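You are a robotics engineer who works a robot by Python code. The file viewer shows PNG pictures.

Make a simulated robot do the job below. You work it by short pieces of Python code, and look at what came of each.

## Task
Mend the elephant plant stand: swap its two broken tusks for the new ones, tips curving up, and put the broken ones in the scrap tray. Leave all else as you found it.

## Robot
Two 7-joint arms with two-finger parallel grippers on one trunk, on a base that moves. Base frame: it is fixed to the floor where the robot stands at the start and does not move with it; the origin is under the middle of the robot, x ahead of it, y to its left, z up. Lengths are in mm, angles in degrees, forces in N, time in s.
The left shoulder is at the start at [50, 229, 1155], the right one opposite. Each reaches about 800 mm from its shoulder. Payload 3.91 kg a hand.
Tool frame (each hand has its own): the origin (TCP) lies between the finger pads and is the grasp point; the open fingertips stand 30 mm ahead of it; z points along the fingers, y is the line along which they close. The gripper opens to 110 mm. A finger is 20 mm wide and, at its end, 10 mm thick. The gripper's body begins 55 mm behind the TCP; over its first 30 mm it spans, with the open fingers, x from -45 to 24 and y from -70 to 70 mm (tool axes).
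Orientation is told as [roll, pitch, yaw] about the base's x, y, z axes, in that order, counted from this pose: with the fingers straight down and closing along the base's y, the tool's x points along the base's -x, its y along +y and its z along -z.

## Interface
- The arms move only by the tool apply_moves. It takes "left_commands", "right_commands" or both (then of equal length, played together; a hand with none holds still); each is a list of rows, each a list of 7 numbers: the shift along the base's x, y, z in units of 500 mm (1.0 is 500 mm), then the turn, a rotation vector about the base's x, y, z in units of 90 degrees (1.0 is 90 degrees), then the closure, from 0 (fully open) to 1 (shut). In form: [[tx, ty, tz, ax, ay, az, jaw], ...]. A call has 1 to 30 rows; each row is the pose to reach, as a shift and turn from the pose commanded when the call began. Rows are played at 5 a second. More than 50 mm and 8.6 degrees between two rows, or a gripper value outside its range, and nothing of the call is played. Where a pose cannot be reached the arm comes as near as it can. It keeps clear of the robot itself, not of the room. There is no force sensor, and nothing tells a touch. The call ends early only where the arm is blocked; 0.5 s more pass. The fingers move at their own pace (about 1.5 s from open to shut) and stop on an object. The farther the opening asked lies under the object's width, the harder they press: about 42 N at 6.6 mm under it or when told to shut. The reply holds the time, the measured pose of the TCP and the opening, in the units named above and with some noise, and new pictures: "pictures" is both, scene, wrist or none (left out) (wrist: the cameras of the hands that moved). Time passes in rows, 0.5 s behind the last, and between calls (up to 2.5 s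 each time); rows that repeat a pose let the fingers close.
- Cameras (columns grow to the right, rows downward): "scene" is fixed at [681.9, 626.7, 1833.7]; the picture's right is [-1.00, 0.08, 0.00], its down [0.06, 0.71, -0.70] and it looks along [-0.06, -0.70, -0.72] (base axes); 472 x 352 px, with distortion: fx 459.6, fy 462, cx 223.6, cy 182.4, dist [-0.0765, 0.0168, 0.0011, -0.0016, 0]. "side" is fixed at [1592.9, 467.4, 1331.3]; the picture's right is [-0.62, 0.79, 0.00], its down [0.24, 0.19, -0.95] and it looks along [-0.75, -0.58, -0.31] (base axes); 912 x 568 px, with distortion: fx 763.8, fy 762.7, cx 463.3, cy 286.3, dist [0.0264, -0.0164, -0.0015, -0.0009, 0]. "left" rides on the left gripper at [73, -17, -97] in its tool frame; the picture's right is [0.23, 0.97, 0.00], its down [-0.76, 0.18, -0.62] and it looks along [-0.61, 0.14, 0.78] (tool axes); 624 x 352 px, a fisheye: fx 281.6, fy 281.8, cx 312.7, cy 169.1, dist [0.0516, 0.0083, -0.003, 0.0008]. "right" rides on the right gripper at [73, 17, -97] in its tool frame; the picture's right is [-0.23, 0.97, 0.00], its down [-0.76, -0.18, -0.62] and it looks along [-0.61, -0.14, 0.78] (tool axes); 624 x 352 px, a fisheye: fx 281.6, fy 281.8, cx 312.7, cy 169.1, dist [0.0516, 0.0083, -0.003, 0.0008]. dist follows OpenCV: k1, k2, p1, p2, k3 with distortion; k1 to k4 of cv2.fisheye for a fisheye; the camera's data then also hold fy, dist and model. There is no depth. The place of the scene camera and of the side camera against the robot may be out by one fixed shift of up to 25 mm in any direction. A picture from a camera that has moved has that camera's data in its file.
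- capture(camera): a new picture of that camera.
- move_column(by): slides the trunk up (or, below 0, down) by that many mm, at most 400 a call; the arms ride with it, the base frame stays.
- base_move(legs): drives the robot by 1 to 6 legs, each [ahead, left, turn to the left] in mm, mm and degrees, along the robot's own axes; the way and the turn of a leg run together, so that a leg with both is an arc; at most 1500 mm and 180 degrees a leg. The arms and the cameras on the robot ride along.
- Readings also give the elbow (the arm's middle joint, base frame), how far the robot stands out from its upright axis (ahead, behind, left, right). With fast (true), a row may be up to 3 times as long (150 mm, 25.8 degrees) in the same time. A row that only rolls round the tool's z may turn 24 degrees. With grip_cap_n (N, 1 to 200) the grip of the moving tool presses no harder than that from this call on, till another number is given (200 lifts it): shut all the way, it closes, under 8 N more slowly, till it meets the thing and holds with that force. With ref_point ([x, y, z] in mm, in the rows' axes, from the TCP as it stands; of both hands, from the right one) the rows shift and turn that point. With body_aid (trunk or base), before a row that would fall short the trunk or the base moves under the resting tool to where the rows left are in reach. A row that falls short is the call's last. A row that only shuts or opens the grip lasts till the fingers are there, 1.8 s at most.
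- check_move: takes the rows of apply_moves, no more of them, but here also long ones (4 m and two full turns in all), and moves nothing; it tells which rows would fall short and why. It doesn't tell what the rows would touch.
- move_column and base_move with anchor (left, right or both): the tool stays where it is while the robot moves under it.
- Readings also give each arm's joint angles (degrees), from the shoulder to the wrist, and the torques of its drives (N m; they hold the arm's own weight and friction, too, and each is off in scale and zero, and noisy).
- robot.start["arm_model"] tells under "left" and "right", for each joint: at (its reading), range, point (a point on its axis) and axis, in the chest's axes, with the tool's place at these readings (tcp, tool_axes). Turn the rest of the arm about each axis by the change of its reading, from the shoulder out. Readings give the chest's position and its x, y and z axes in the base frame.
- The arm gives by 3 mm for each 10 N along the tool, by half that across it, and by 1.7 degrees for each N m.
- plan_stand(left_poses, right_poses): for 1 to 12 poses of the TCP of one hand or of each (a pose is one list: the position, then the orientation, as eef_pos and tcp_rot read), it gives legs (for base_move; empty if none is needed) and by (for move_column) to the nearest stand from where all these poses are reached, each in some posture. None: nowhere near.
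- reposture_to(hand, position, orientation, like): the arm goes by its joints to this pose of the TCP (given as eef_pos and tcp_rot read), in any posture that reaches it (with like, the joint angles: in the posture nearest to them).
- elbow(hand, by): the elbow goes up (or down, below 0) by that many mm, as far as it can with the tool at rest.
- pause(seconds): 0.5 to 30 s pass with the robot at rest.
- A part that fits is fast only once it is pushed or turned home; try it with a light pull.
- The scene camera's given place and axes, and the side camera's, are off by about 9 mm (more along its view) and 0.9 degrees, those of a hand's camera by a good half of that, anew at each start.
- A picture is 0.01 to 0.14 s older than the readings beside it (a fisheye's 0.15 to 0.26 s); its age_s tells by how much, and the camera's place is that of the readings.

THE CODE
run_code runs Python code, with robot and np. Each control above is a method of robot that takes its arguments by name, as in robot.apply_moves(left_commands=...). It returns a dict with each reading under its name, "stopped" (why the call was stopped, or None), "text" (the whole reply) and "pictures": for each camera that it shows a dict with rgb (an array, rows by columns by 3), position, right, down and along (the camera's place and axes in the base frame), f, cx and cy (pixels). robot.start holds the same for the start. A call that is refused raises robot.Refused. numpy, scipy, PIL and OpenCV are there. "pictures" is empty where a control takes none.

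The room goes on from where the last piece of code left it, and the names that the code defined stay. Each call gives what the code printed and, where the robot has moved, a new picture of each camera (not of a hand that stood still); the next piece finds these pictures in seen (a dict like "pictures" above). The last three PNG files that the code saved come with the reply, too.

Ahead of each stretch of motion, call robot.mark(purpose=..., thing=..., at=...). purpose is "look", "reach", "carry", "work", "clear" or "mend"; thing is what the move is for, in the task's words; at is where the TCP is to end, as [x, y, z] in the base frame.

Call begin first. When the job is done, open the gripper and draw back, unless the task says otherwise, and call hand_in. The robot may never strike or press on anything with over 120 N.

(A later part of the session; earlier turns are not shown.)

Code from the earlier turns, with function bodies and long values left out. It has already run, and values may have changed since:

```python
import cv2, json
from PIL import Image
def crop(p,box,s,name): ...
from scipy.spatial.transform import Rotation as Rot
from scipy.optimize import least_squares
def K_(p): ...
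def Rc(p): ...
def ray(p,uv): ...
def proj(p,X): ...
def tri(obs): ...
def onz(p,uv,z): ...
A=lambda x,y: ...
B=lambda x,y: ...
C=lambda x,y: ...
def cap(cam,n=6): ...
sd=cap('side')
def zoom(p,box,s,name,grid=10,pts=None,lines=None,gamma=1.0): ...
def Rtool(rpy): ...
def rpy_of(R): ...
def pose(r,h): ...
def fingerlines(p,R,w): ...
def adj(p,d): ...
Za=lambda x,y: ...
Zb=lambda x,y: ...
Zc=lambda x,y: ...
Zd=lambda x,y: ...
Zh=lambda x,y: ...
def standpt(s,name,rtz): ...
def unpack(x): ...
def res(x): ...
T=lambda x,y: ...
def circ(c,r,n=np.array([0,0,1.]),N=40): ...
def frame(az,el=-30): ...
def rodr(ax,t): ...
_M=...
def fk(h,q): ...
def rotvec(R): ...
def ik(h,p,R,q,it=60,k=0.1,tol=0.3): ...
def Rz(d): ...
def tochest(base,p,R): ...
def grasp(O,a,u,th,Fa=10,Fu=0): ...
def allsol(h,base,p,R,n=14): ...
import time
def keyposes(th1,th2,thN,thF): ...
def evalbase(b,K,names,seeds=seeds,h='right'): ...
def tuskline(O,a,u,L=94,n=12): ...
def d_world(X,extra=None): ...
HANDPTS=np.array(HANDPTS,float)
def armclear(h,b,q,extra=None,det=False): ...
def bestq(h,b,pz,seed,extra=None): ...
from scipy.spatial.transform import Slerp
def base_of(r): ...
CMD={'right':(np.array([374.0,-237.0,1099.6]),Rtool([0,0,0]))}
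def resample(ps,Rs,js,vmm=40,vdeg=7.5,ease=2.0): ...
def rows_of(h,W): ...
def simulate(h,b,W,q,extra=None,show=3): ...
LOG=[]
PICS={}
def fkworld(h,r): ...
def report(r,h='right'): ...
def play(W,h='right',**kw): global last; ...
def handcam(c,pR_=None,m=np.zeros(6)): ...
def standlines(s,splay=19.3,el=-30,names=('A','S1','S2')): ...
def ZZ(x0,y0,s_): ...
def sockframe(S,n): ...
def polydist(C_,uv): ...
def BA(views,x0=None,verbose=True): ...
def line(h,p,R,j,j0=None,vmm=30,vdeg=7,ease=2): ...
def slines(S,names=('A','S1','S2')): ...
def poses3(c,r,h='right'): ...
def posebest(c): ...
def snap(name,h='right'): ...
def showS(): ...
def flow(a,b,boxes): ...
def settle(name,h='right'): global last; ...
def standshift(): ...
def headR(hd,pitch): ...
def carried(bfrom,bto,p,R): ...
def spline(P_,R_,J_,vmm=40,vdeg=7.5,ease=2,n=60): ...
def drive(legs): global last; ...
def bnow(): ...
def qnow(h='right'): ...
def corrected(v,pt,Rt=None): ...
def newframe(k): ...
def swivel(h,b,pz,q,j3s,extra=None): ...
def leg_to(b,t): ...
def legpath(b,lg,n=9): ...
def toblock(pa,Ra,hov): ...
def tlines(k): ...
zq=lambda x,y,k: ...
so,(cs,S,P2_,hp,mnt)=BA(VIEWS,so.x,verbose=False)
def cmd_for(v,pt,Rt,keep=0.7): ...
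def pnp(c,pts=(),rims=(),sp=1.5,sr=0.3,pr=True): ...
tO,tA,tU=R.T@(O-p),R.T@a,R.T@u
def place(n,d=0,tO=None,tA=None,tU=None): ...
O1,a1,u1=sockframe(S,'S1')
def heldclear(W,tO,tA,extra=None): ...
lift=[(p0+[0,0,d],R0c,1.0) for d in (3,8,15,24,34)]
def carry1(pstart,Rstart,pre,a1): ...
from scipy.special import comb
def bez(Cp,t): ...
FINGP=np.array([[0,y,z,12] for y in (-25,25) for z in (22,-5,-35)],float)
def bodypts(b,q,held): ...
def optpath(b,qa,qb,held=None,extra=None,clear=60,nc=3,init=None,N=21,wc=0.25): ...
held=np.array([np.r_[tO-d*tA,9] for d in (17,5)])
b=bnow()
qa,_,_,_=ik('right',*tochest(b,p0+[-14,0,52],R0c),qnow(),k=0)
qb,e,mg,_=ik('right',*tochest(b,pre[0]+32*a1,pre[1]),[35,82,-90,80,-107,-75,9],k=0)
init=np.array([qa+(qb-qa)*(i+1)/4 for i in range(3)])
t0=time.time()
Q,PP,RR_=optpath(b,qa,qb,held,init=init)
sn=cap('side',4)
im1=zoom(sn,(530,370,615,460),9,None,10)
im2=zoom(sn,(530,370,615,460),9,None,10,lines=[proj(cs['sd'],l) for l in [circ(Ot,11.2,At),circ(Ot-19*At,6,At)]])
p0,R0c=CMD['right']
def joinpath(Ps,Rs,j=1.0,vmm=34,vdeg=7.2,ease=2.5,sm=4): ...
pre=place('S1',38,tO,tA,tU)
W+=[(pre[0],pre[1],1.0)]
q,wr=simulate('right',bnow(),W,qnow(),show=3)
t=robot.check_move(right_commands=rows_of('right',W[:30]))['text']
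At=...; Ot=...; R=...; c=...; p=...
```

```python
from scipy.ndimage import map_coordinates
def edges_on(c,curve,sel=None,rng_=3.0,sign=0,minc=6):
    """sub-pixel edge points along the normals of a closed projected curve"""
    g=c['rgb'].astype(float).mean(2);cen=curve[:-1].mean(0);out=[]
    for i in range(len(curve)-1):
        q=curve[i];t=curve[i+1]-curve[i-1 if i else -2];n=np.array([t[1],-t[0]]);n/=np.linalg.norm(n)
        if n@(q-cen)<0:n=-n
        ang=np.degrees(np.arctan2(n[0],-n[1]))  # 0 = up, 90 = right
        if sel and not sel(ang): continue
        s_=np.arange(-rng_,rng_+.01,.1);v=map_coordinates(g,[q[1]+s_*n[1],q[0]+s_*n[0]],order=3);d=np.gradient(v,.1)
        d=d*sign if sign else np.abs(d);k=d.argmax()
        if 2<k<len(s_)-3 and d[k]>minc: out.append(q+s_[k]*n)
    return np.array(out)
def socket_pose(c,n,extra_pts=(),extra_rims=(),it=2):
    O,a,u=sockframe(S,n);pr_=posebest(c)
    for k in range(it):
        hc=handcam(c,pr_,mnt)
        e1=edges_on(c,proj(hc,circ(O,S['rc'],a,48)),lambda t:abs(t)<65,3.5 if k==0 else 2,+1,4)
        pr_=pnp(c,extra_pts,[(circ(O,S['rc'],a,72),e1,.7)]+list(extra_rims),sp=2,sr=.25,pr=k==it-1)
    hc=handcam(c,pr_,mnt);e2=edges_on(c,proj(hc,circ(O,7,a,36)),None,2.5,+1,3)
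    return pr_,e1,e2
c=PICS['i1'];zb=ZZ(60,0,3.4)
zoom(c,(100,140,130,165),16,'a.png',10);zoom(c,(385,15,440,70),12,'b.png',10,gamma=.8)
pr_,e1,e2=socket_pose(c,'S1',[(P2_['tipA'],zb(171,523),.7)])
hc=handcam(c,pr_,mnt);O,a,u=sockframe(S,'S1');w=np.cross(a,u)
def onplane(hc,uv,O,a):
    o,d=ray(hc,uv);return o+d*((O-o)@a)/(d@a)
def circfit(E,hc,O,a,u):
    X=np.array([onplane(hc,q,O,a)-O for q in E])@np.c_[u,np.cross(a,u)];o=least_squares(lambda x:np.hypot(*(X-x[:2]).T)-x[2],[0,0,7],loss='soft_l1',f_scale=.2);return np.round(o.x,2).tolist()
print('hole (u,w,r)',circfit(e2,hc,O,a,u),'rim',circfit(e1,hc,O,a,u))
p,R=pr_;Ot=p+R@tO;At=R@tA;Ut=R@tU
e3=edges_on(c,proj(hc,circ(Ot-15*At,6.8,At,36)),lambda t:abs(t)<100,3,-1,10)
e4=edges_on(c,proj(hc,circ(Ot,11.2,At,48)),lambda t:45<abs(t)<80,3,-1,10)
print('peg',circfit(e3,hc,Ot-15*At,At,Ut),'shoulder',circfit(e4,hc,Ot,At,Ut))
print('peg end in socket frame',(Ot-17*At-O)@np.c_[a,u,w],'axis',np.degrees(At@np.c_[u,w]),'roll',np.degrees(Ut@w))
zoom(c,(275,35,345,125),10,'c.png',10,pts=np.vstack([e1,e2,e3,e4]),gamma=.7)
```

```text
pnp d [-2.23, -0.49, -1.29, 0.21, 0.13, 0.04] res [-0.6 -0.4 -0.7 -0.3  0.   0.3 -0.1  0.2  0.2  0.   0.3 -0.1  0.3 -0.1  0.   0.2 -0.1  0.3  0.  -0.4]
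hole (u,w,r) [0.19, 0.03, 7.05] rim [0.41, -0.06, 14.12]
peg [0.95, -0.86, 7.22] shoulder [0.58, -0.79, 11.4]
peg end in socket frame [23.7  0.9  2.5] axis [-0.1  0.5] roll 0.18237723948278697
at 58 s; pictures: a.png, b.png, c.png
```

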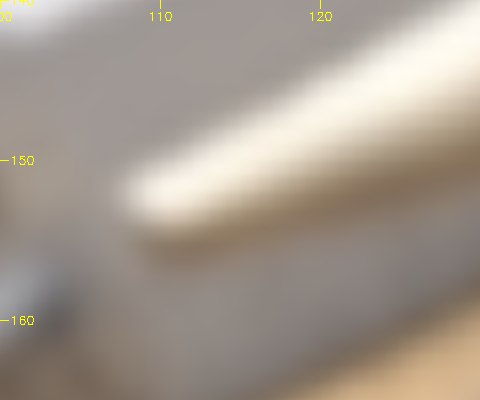

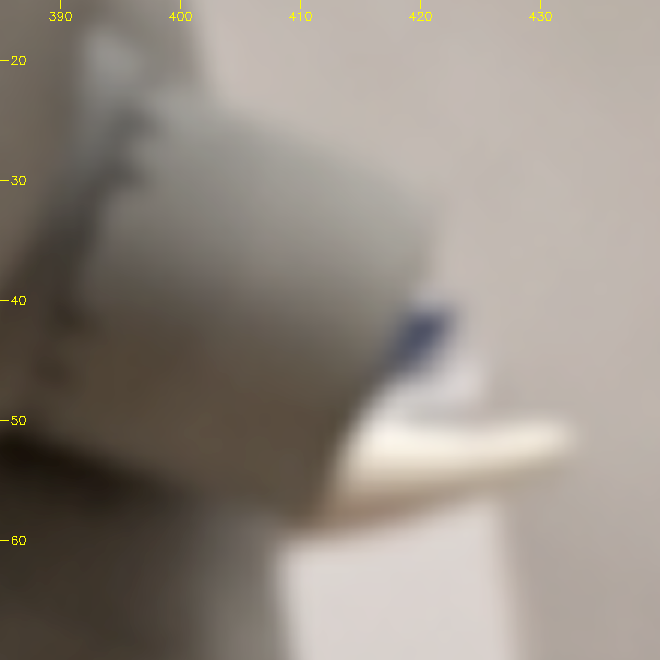

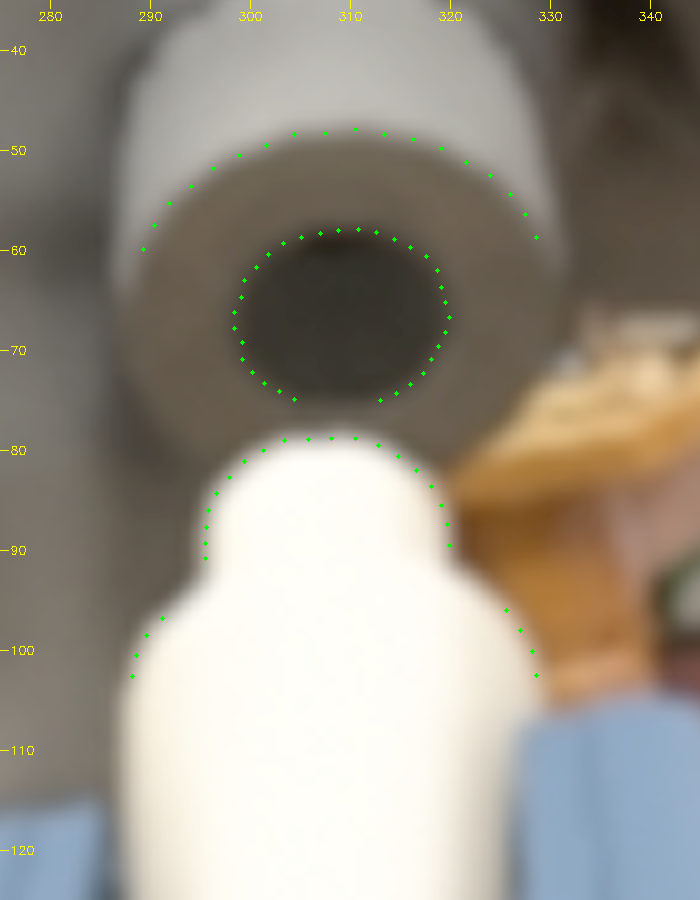

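```python
def pegsig(c,pr_,tO,tA,tU,show=None):
    hc=handcam(c,pr_,mnt);p,R=pr_;Ot=p+R@tO;At=R@tA;Ut=R@tU
    e3=edges_on(c,proj(hc,circ(Ot-15*At,6.8,At,36)),lambda t:abs(t)<100,3,-1,6)
    e4=edges_on(c,proj(hc,circ(Ot,11.2,At,48)),lambda t:42<abs(t)<80,3,-1,5)
    print('peg',circfit(e3,hc,Ot-15*At,At,Ut),len(e3),'shoulder',circfit(e4,hc,Ot,At,Ut) if len(e4)>4 else None)
    return zoom(c,(275,55,345,125),6,None,10,pts=np.vstack([e3,e4.reshape(-1,2)]),gamma=.7)
ims=[]
for seat,n,vs in (('g1','S1',['t1','g1b']),('g2','S2',['g2b'])):
    pg,Rg=hp[seat];O_,a_,u_=sockframe(S,n);so_,sa_,su_=Rg.T@(O_-pg),Rg.T@a_,Rg.T@u_;print(seat,so_,sa_*100)
    for v in vs: ims.append(pegsig(PICS[v],posebest(PICS[v]),so_,sa_,su_))
Image.fromarray(np.hstack(ims)).save('a.png')
c=PICS['i1'];z5=ZZ(385,15,12);O2,a2,u2=sockframe(S,'S2')
pr_,e1,e2=socket_pose(c,'S1',[(P2_['tipA'],(110.0,153.0),.6),(P2_['tipD'],z5(562,438),.7),(P2_['ntF'],zb(414,627),1.),(P2_['b1'],zb(541,739),1.)],[(circ(O2,S['rc'],a2,72),[z5(436,205),z5(385,370),z5(335,470),z5(290,533)],.8)])
hp['i1']=pr_;hc=handcam(c,pr_,mnt);p,R=pr_;Ot=p+R@tO;At=R@tA;Ut=R@tU
print('hole',circfit(e2,hc,O,a,u));print('peg end in socket frame',(Ot-17*At-O)@np.c_[a,u,w],'axis',np.degrees(At@np.c_[u,w]))
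print('g1b hole',circfit(edges_on(PICS['g1b'],proj(cs['g1b'],circ(O,7,a,36)),None,2.5,+1,3),cs['g1b'],O,a,u))
```

```text
g1 [ 4.5  0.2 37. ] [-24.1  -0.4 -97. ]
peg [1.06, 0.0, 7.09] 19 shoulder [2.65, -0.14, 10.4]
peg [0.96, 0.04, 7.21] 17 shoulder [2.02, -0.49, 11.04]
g2 [ 2.8  0.5 34.8] [-24.8   0.7 -96.9]
peg [1.84, 0.11, 6.27] 18 shoulder None
pnp d [-2.45, -0.55, -1.43, 0.05, -0.01, -0.09] res [-0.8 -0.3 -0.8  0.   0.4 -0.4  1.3  0.  -0.8 -0.2  0.1  0.4 -0.   0.3  0.2 -0.   0.4 -0.1  0.3 -0.1 -0.   0.2 -0.2  0.3 -0.  -0.4 -0.1  0.1  0.4 -1. ]
hole [0.17, 0.01, 7.05]
peg end in socket frame [23.9  1.   2.5] axis [-0.2  0.5]
g1b hole [0.46, -0.36, 6.98]
at 58 s; pictures: a.png
```

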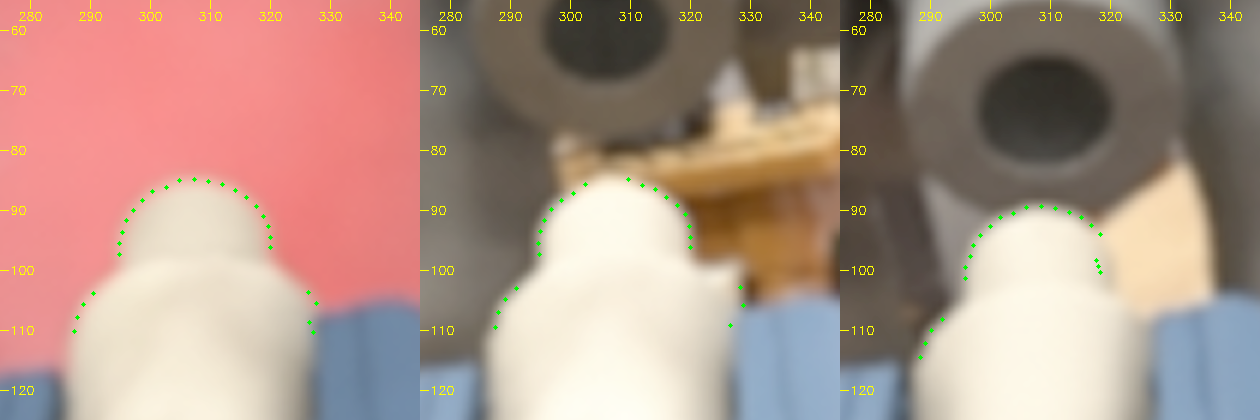

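```python
tW=np.cross(tA,tU);tO=tO-0.84*tW
p0,R0c=CMD['right'];tgt=p0-19*a-0.8*u-1.65*w
robot.mark(purpose='work',thing='first new tusk into the near socket',at=(tgt-22*a).tolist())
r=play([(p0+f*(-19*a)+g*(-0.8*u-1.65*w),R0c,1.0) for f,g in ((.2,.4),(.5,.8),(.8,1),(.96,1),(1,1))])
c=snap('i2')
def match_pts(c,ref,names,boxr=7):
    """track named model points from a reference view into c by template matching"""
    out=[];h0=handcam(PICS[ref],hp[ref],mnt);h1=handcam(c,guess,mnt)
    g0=cv2.cvtColor(PICS[ref]['rgb'],cv2.COLOR_RGB2GRAY);g1_=cv2.cvtColor(c['rgb'],cv2.COLOR_RGB2GRAY)
    return out
def offset_guess(c,ref):
    pb,Rb=posebest(PICS[ref]);pf,Rf=hp[ref];p,R=posebest(c);return p+pf-pb,Rf@Rb.T@R
guess=offset_guess(c,'i1');hc=handcam(c,guess,mnt)
print(proj(hc,P2_['tipA']),proj(hc,P2_['tipD']))
zoom(c,(270,40,350,130),10,'a.png',10,gamma=.6)
ta=proj(hc,P2_['tipA'])[0];td=proj(hc,P2_['tipD'])[0];x0,y0=int(ta[0])-12,int(ta[1])-12;print(x0,y0)
zoom(c,(x0,y0,x0+30,y0+25),16,'b.png',10,pts=[ta])
zoom(c,(390,25,450,85),12,'c.png',10,gamma=.8,pts=[td],lines=[proj(hc,circ(O2,S['rc'],a2))])
```

```text
stop None | pos [ 574.5 -378.1  914.7] err [0.  2.4 0.8] roterr [-0.  -0.2 -0.5] grip 19.8
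   q [-1.5, 76.2, -40.0, 82.1, -119.2, -59.3, 13.6] elbow [181.7, -439.5, 1066.2] tq [5.79, 11.13, 5.61, 0.64, 0.07, -0.91, 0.09] chest [89.0, 84.0, 1155.4] [86.5, 85.9, 3.2]
[[ 96.2 174.7]] [[434.8  58. ]]
84 162
at 59 s; pictures: scene, right, side, a.png, b.png, c.png
```

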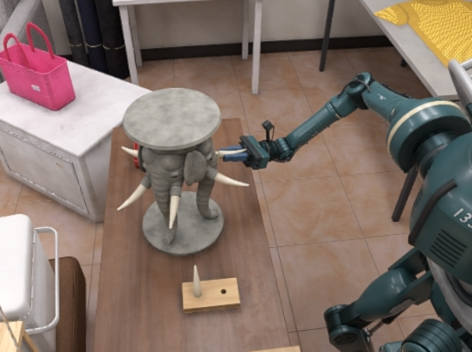

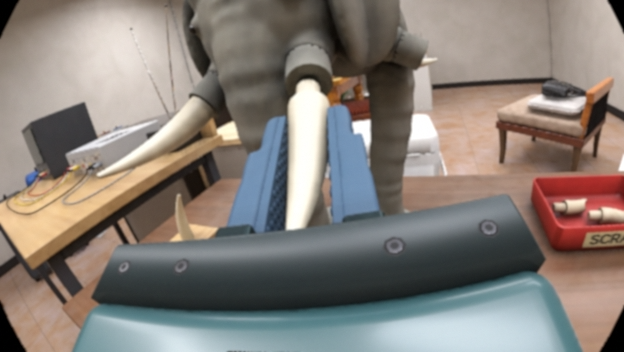

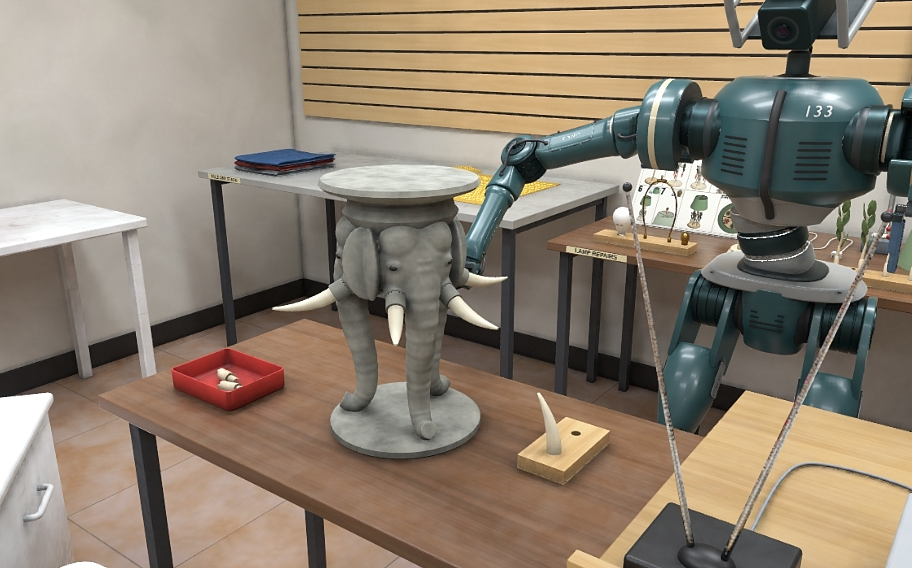

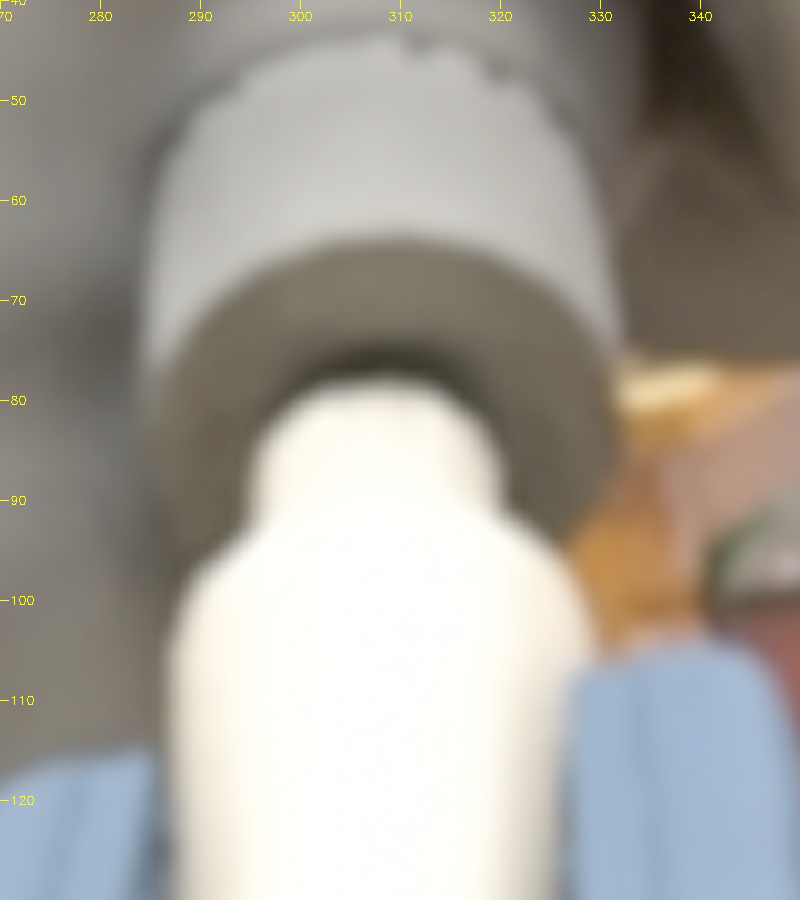

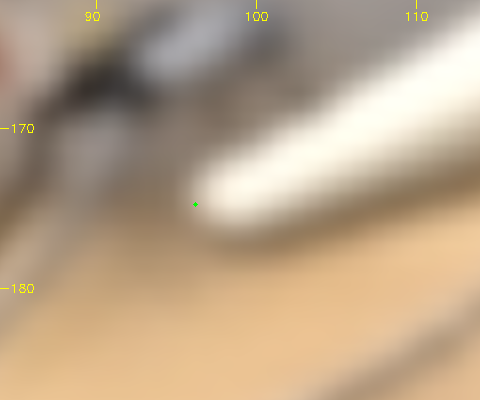

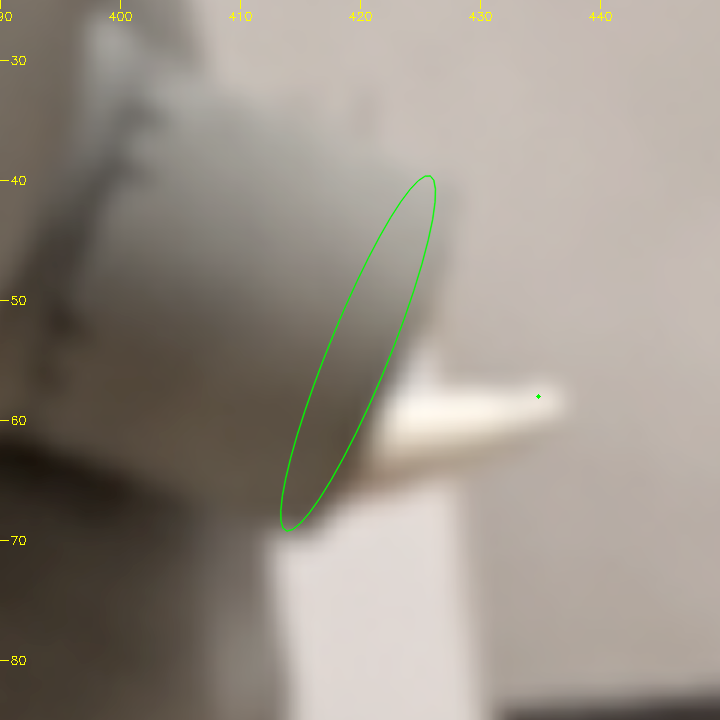

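```python
z5=ZZ(390,25,12)
pr_,e1,e2=socket_pose(c,'S1',[(P2_['tipA'],(97.8,174.6),.6),(P2_['tipD'],z5(555,402),.7)],[(circ(O2,S['rc'],a2,72),[z5(449,190),z5(415,345),z5(360,465),z5(300,543)],.8)])
hp['i2']=pr_;hc=handcam(c,pr_,mnt);p,R=pr_;Ot=p+R@tO;At=R@tA;Ut=R@tU
print('rim',circfit(e1,hc,O,a,u));print('peg end in socket frame',np.round((Ot-17*At-O)@np.c_[a,u,w],2).tolist(),'axis',np.degrees(At@np.c_[u,w]))
_=pegsig(c,pr_,tO,tA,tU)
```

```text
pnp d [-3.09, 0.54, -0.91, -0.03, -0.08, -0.04] res [ 0.1 -0.  -0.5  0.  -0.7 -0.1  0.2  0.5 -0.   0.2 -0.   0.1  0.1 -0.   0.2  0.1  0.1  0.1 -0.1 -0.2 -0.2 -0.6  0.4  0.1  0.2 -0.7]
rim [0.41, -0.13, 14.09]
peg end in socket frame [4.41, 0.23, 0.66] axis [-0.3  0.4]
peg [1.01, -0.05, 7.16] 19 shoulder [0.2, 0.14, 11.54]
at 59 s; pictures: none, as the robot has not moved
```

```python
pI=CMD['right'][0]-0.7*w-0.05*u;RI=CMD['right'][1]
r=play([(pI-d*a,RI,1.0) for d in (1.5,4,6.5,9,10)])
def depth(name,n,ref,far=None):
    c=snap(name);O,a,u=sockframe(S,n);w=np.cross(a,u);c['pb0']=posebest(c);c['pb']=offset_guess(c,ref)
    pr_=c['pb']
    for k in range(2):
        hc=handcam(c,pr_,mnt);e1=edges_on(c,proj(hc,circ(O,S['rc'],a,48)),lambda t:abs(t)<60,4 if k==0 else 2,+1,4)
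        p0_,R0_=c['pb']
        o=least_squares(lambda x:np.r_[polydist(proj(handcam(c,(p0_+x[0]*a+x[1]*w+x[2]*u,R0_),mnt),circ(O+.4*u,14.1,a,72)),e1)/.5,x/[3,2,.4]],np.zeros(3),loss='soft_l1')
        pr_=(p0_+o.x[0]*a+o.x[1]*w+o.x[2]*u,R0_)
    c['pb']=c['pb0'];hp[name]=pr_;p,R=pr_
    print(name,'shoulder in socket frame',np.round((p+R@tO-O)@np.c_[a,u,w],2).tolist(),'corr',np.round(o.x,2).tolist())
    return c
c=depth('i3','S1','i2');print(standshift());_=pegsig(c,hp['i3'],tO,tA,tU)
zoom(c,(270,40,350,130),10,'a.png',10,gamma=.6)
```

```text
stop None | pos [ 582.2 -374.7  918.4] err [-0.6  3.4 -0.5] roterr [-0.  -0.2 -0.4] grip 19.8
   q [0.0, 75.7, -39.8, 82.1, -119.8, -57.5, 14.0] elbow [185.4, -437.6, 1062.6] tq [5.66, 11.83, 5.77, 1.18, 0.25, -0.87, -0.05] chest [89.0, 84.0, 1155.4] [86.5, 85.9, 3.2]
i3 shoulder in socket frame [10.6, -0.09, -0.35] corr [-0.91, -0.34, -0.04]
([[0.0, 0.02], [-0.06, 0.03]], [[0.01, -0.01], [-0.02, 0.0]])
peg [-3.59, 1.1, 7.76] 8 shoulder [0.46, 0.04, 11.48]
at 60 s; pictures: scene, right, side, a.png
```

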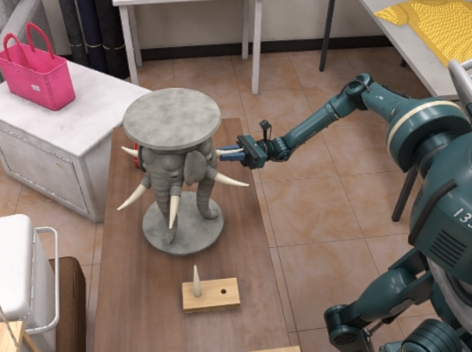

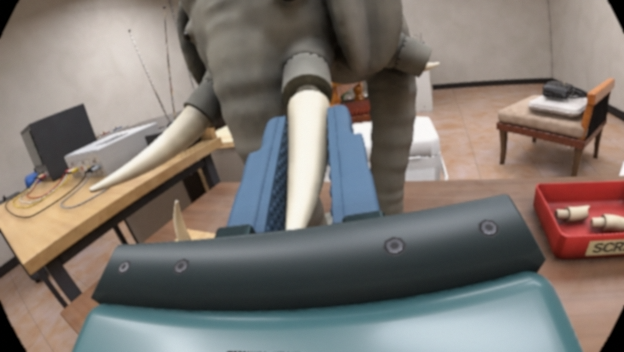

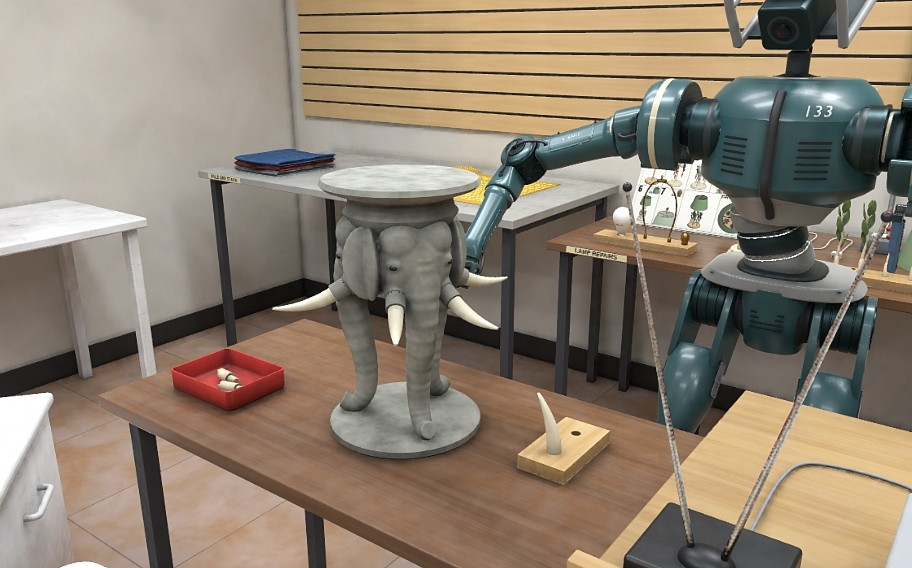

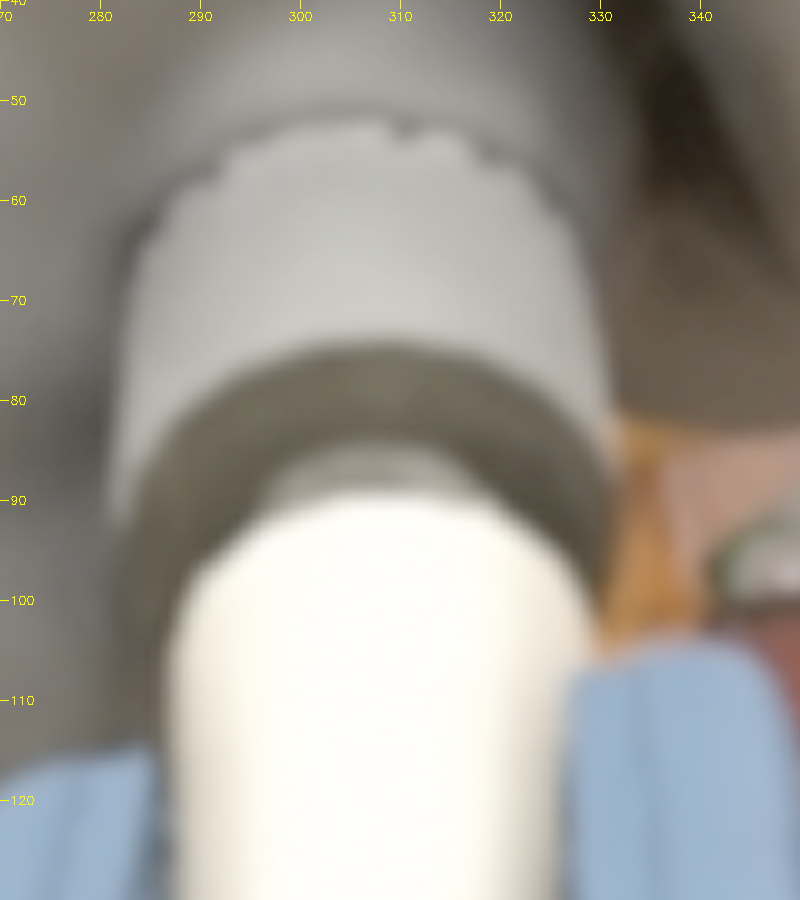

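```python
pI=pI+0.15*w
r=play([(pI-d*a,RI,1.0) for d in (13,16.5,19.5,21.5,23,23.3)])
c=depth('i4','S1','i3');print(standshift());_=pegsig(c,hp['i4'],tO,tA,tU)
Image.fromarray(np.hstack([zoom(PICS[v],(270,50,350,130),9,None,10,gamma=.6) for v in ('g1','i4')])).save('a.png')
print('torque change',np.array(LOG[-1]['right_joint torques'])-LOG[-2]['right_joint torques'])
```

```text
stop None | pos [ 589.  -373.3  924.9] err [-4.6  0.5 -0.6] roterr [-0.2  0.1 -0.3] grip 19.8
   q [1.6, 75.4, -39.6, 82.1, -120.5, -55.7, 14.6] elbow [187.2, -437.6, 1062.7] tq [7.98, 11.79, 7.37, 1.96, 0.4, -0.76, 0.04] chest [89.0, 83.9, 1155.3] [86.3, 85.9, 3.2]
i4 shoulder in socket frame [1.84, 0.98, -0.18] corr [1.65, 0.32, -0.09]
([[0.0, 0.02], [-0.04, 0.03]], [[0.02, 0.0], [-0.06, 0.02]])
Traceback (most recent call last):
  File "code53", line 4, in <module>
    c=depth('i4','S1','i3');print(standshift());_=pegsig(c,hp['i4'],tO,tA,tU)
                                                  ~~~~~~^^^^^^^^^^^^^^^^^^^^^
  File "code49", line 6, in pegsig
    print('peg',circfit(e3,hc,Ot-15*At,At,Ut),len(e3),'shoulder',circfit(e4,hc,Ot,At,Ut) if len(e4)>4 else None)
                ~~~~~~~^^^^^^^^^^^^^^^^^^^^^^
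  File "code48", line 30, in circfit
    X=np.array([onplane(hc,q,O,a)-O for q in E])@np.c_[u,np.cross(a,u)];o=least_squares(lambda x:np.hypot(*(X-x[:2]).T)-x[2],[0,0,7],loss='soft_l1',f_scale=.2);return np.round(o.x,2).tolist()
      ~~~~~~~~~~~~~~~~~~~~~~~~~~~~~~~~~~~~~~~~~~^~~~~~~~~~~~~~~~~~~~~~~
ValueError: matmul: Input operand 1 has a mismatch in its core dimension 0, with gufunc signature (n?,k),(k,m?)->(n?,m?) (size 3 is different from 0)
at 62 s; pictures: scene, right, side
```

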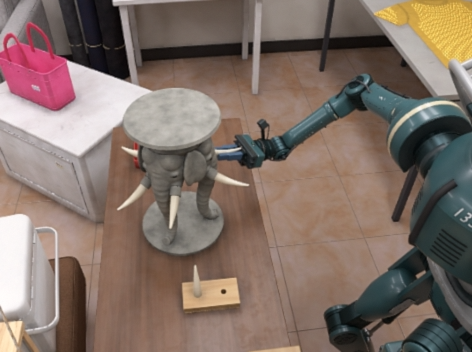

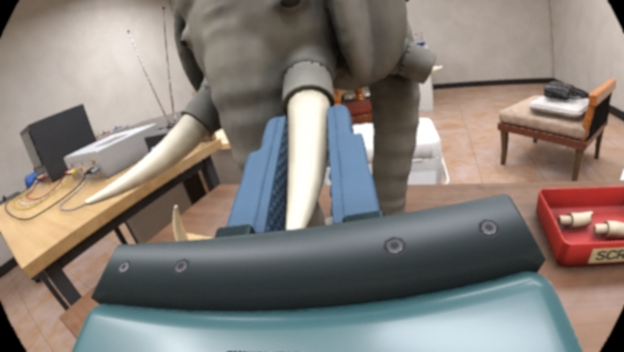

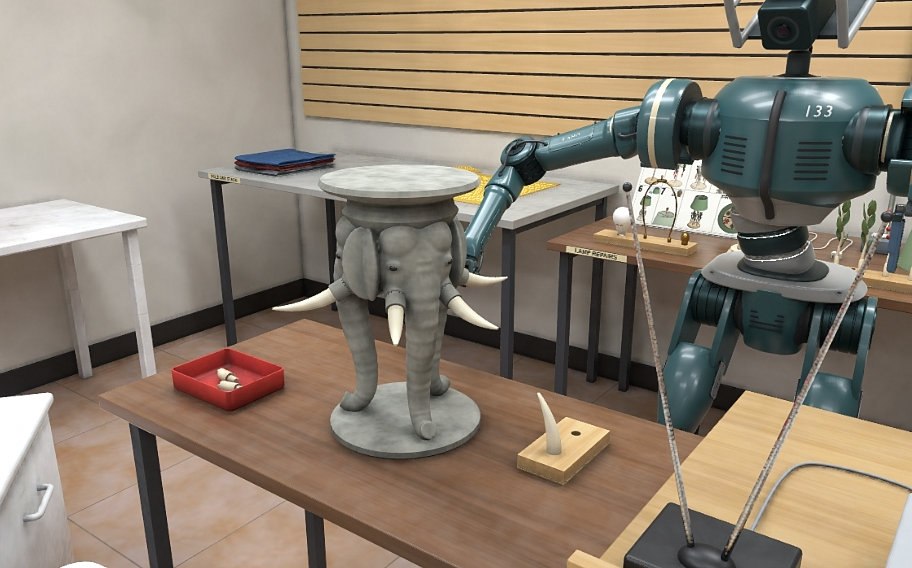

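```python
Image.fromarray(np.hstack([zoom(PICS[v],(270,50,350,130),9,None,10,gamma=.6) for v in ('g1','i4')])).save('a.png')
print('torque change',np.array(LOG[-1]['right_joint torques'])-LOG[-2]['right_joint torques'])
def prof(v,x0=304,x1=312,y0=75,y1=110):
    g=PICS[v]['rgb'].astype(float).mean(2)[y0:y1,x0:x1].mean(1);return g
for v in ('g1','g2','i3','i4'): print(v,np.round(prof(v)).astype(int).tolist())
def force(r0,r1,h='right'):
    q=np.array(r1[h+'_joint angles']);p,R,pts,axs=fk(h,q);J=np.cross(axs,p-pts)/1000
    dt=np.array(r1[h+'_joint torques'])-r0[h+'_joint torques'];F=np.linalg.lstsq(J,dt,rcond=None)[0];return np.array(r1['chest axes']).T@F
print(force(LOG[-2],LOG[-1])@np.c_[a,u,w])
```

```text
torque change [ 2.3 -0.   1.6  0.8  0.2  0.1  0.1]
g1 [157, 160, 162, 164, 165, 166, 167, 169, 171, 173, 174, 176, 177, 179, 177, 162, 127, 83, 52, 40, 49, 92, 146, 183, 197, 202, 206, 208, 212, 215, 219, 223, 226, 229, 231]
g2 [144, 143, 144, 145, 146, 148, 149, 150, 152, 152, 153, 154, 155, 156, 158, 159, 160, 161, 163, 166, 162, 145, 112, 74, 46, 40, 69, 121, 169, 197, 205, 206, 208, 210, 213]
i3 [81, 65, 64, 64, 63, 60, 57, 55, 54, 66, 86, 104, 110, 113, 147, 203, 242, 251, 252, 252, 252, 252, 252, 252, 252, 253, 252, 253, 252, 252, 253, 253, 253, 253, 253]
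i4 [166, 168, 170, 171, 172, 172, 173, 174, 168, 146, 111, 76, 55, 57, 98, 154, 195, 217, 228, 236, 242, 245, 248, 249, 250, 250, 250, 251, 251, 252, 252, 252, 252, 252, 252]
[-7.1 -2.3 -0.7]
at 62 s; pictures: a.png
```

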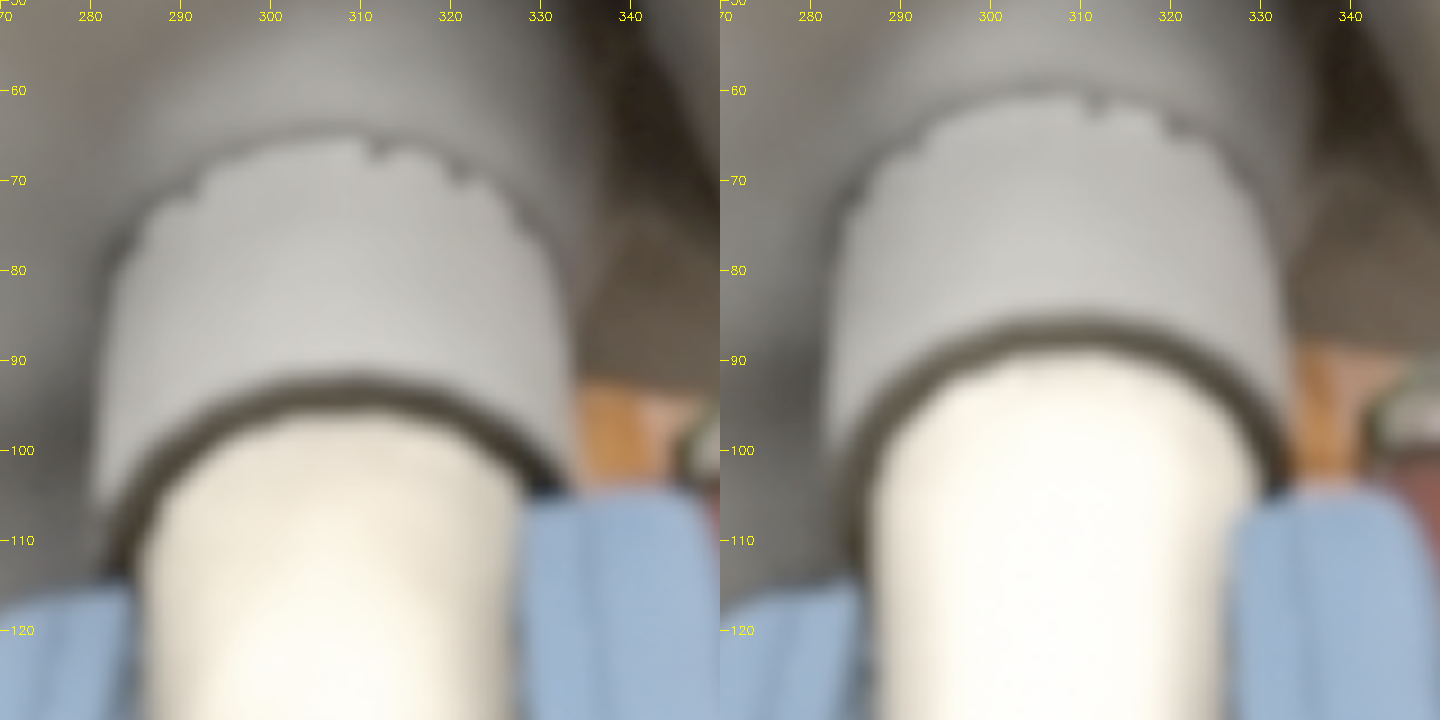

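```python
def ring(v,x0=304,x1=312,y0=70,y1=108):
    g=PICS[v]['rgb'].astype(float).mean(2)[y0:y1,x0:x1].mean(1);s_=np.arange(0,len(g)-1,.05);gi=map_coordinates(g,[s_],order=3);d=np.gradient(gi)
    k0=d.argmin();k1=k0+d[k0:].argmax();return round(y0+s_[k0],2),round(y0+s_[k1],2),round(s_[k1]-s_[k0],2)
rfree=LOG[-2]
r=play([(pI-d*a,RI,1.0) for d in (24.6,25.5,25.6)]);snap('i5');print(standshift(),force(rfree,r)@np.c_[a,u,w])
r=play([(pI-d*a,RI,1.0) for d in (23,20.5,18.7,18.0,17.9)]);snap('i6');print(standshift(),force(rfree,r)@np.c_[a,u,w])
for v in ('g1','g2','i4','i5','i6'): print(v,ring(v))
Image.fromarray(np.hstack([zoom(PICS[v],(275,55,345,125),7,None,10,gamma=.6) for v in ('i4','i5','i6')])).save('a.png')
```

```text
stop None | pos [ 589.  -373.3  924.9] err [-6.4 -0.2 -1.8] roterr [-0.2  0.1 -0.4] grip 19.8
   q [1.6, 75.4, -39.7, 82.1, -120.5, -55.7, 14.5] elbow [187.2, -437.6, 1062.7] tq [9.57, 11.18, 8.04, 2.51, 0.45, -0.63, 0.03] chest [88.7, 83.6, 1155.3] [86.4, 85.9, 3.2]
([[0.0, 0.02], [-0.04, 0.0]], [[-0.0, -0.01], [-0.03, 0.03]]) [-12.9  -5.7  -1. ]
stop None | pos [ 589.  -373.2  924.8] err [-0.2  2.3  2. ] roterr [-0.2 -0.  -0.4] grip 19.8
   q [1.3, 75.5, -39.6, 82.2, -120.3, -56.1, 14.4] elbow [181.9, -437.1, 1064.5] tq [4.44, 9.99, 4.3, 0.47, 0.05, -0.74, 0.04] chest [89.3, 83.6, 1155.4] [86.6, 86.0, 3.2]
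([[0.03, 0.02], [-0.05, 0.02]], [[0.01, 0.0], [-0.03, 0.02]]) [ 0.4 -4.7 -0.1]
g1 (np.float64(91.4), np.float64(96.3), np.float64(4.9))
g2 (np.float64(97.35), np.float64(101.8), np.float64(4.45))
i4 (np.float64(84.95), np.float64(89.45), np.float64(4.5))
i5 (np.float64(85.0), np.float64(89.45), np.float64(4.45))
i6 (np.float64(85.0), np.float64(89.45), np.float64(4.45))
at 63 s; pictures: scene, side, a.png
```

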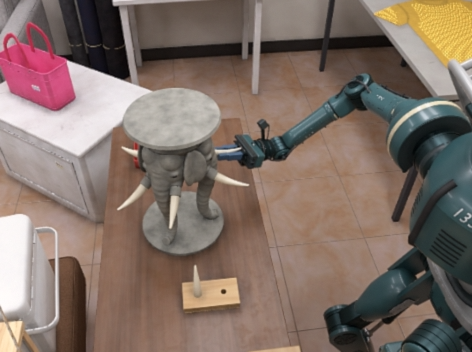

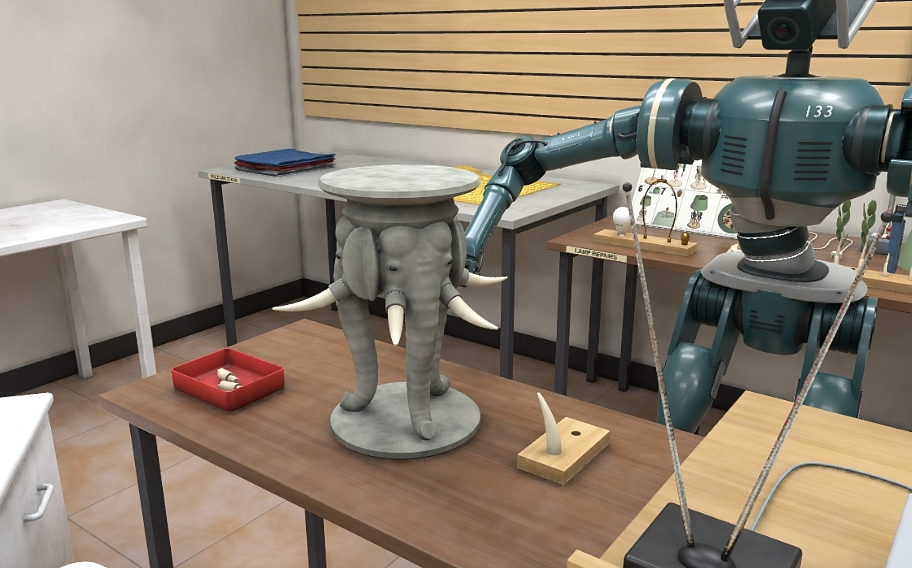

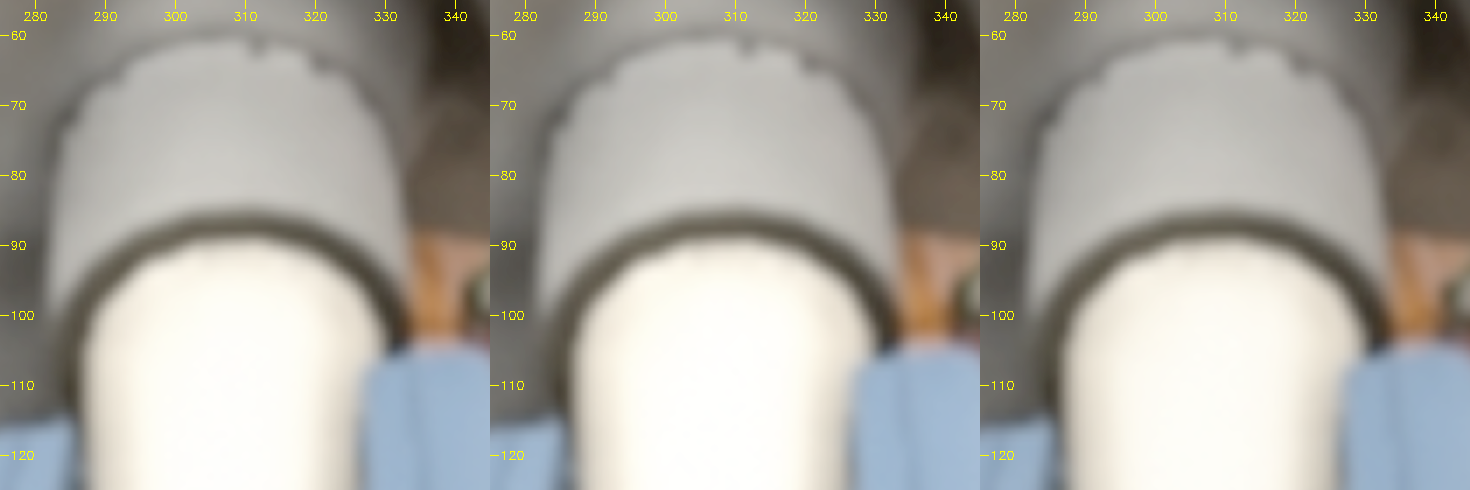

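```python
pRel=pI-19.3*a+0.8*u;zt=RI[:,2];xt=RI[:,0]
pOut=pRel-78*zt-16*xt
robot.mark(purpose='clear',thing='first new tusk',at=pOut.tolist())
W=[(pRel,RI,1.0),(pRel,RI,0.62)];r=play(W)
snap('i7');print(ring('i7'))
if r['right_grip_width']>36:
    r=play(line('right',pOut,RI,.62,vmm=22,ease=2));c=snap('i8')
    hc=handcam(c,offset_guess(c,'i2'),mnt)
    zoom(c,(80,0,480,240),3.4,'a.png',20,pts=proj(hc,[P2_['tipS1'],P2_['tipA']]))
    zoom(cap('scene',4),(195,125,275,200),10,'b.png',10,pts=proj(cs['sc'],[P2_['tipS1'],P2_['tipA']]))
```

```text
stop None | pos [ 589.7 -373.1  925.9] err [-0.2  2.1  1.7] roterr [-0.1 -0.2 -0.4] grip 41.6
   q [1.3, 75.6, -39.5, 82.4, -120.2, -56.0, 14.3] elbow [181.9, -437.1, 1064.5] tq [5.21, 10.91, 5.9, 0.61, 0.19, -0.84, 0.02] chest [89.0, 83.5, 1155.4] [86.4, 85.9, 3.2]
(np.float64(86.65), np.float64(91.05), np.float64(4.4))
stop None | pos [ 522.7 -397.3  889.4] err [-0.8  3.1  1.1] roterr [-0.1 -0.1 -0.6] grip 41.6
   q [-9.5, 78.4, -42.3, 80.4, -117.0, -70.1, 12.8] elbow [169.3, -441.4, 1073.0] tq [4.09, 11.61, 4.36, 0.25, 0.25, -0.91, -0.01] chest [89.1, 83.5, 1155.4] [86.5, 85.9, 3.2]
at 66 s; pictures: scene, right, side, a.png, b.png
```

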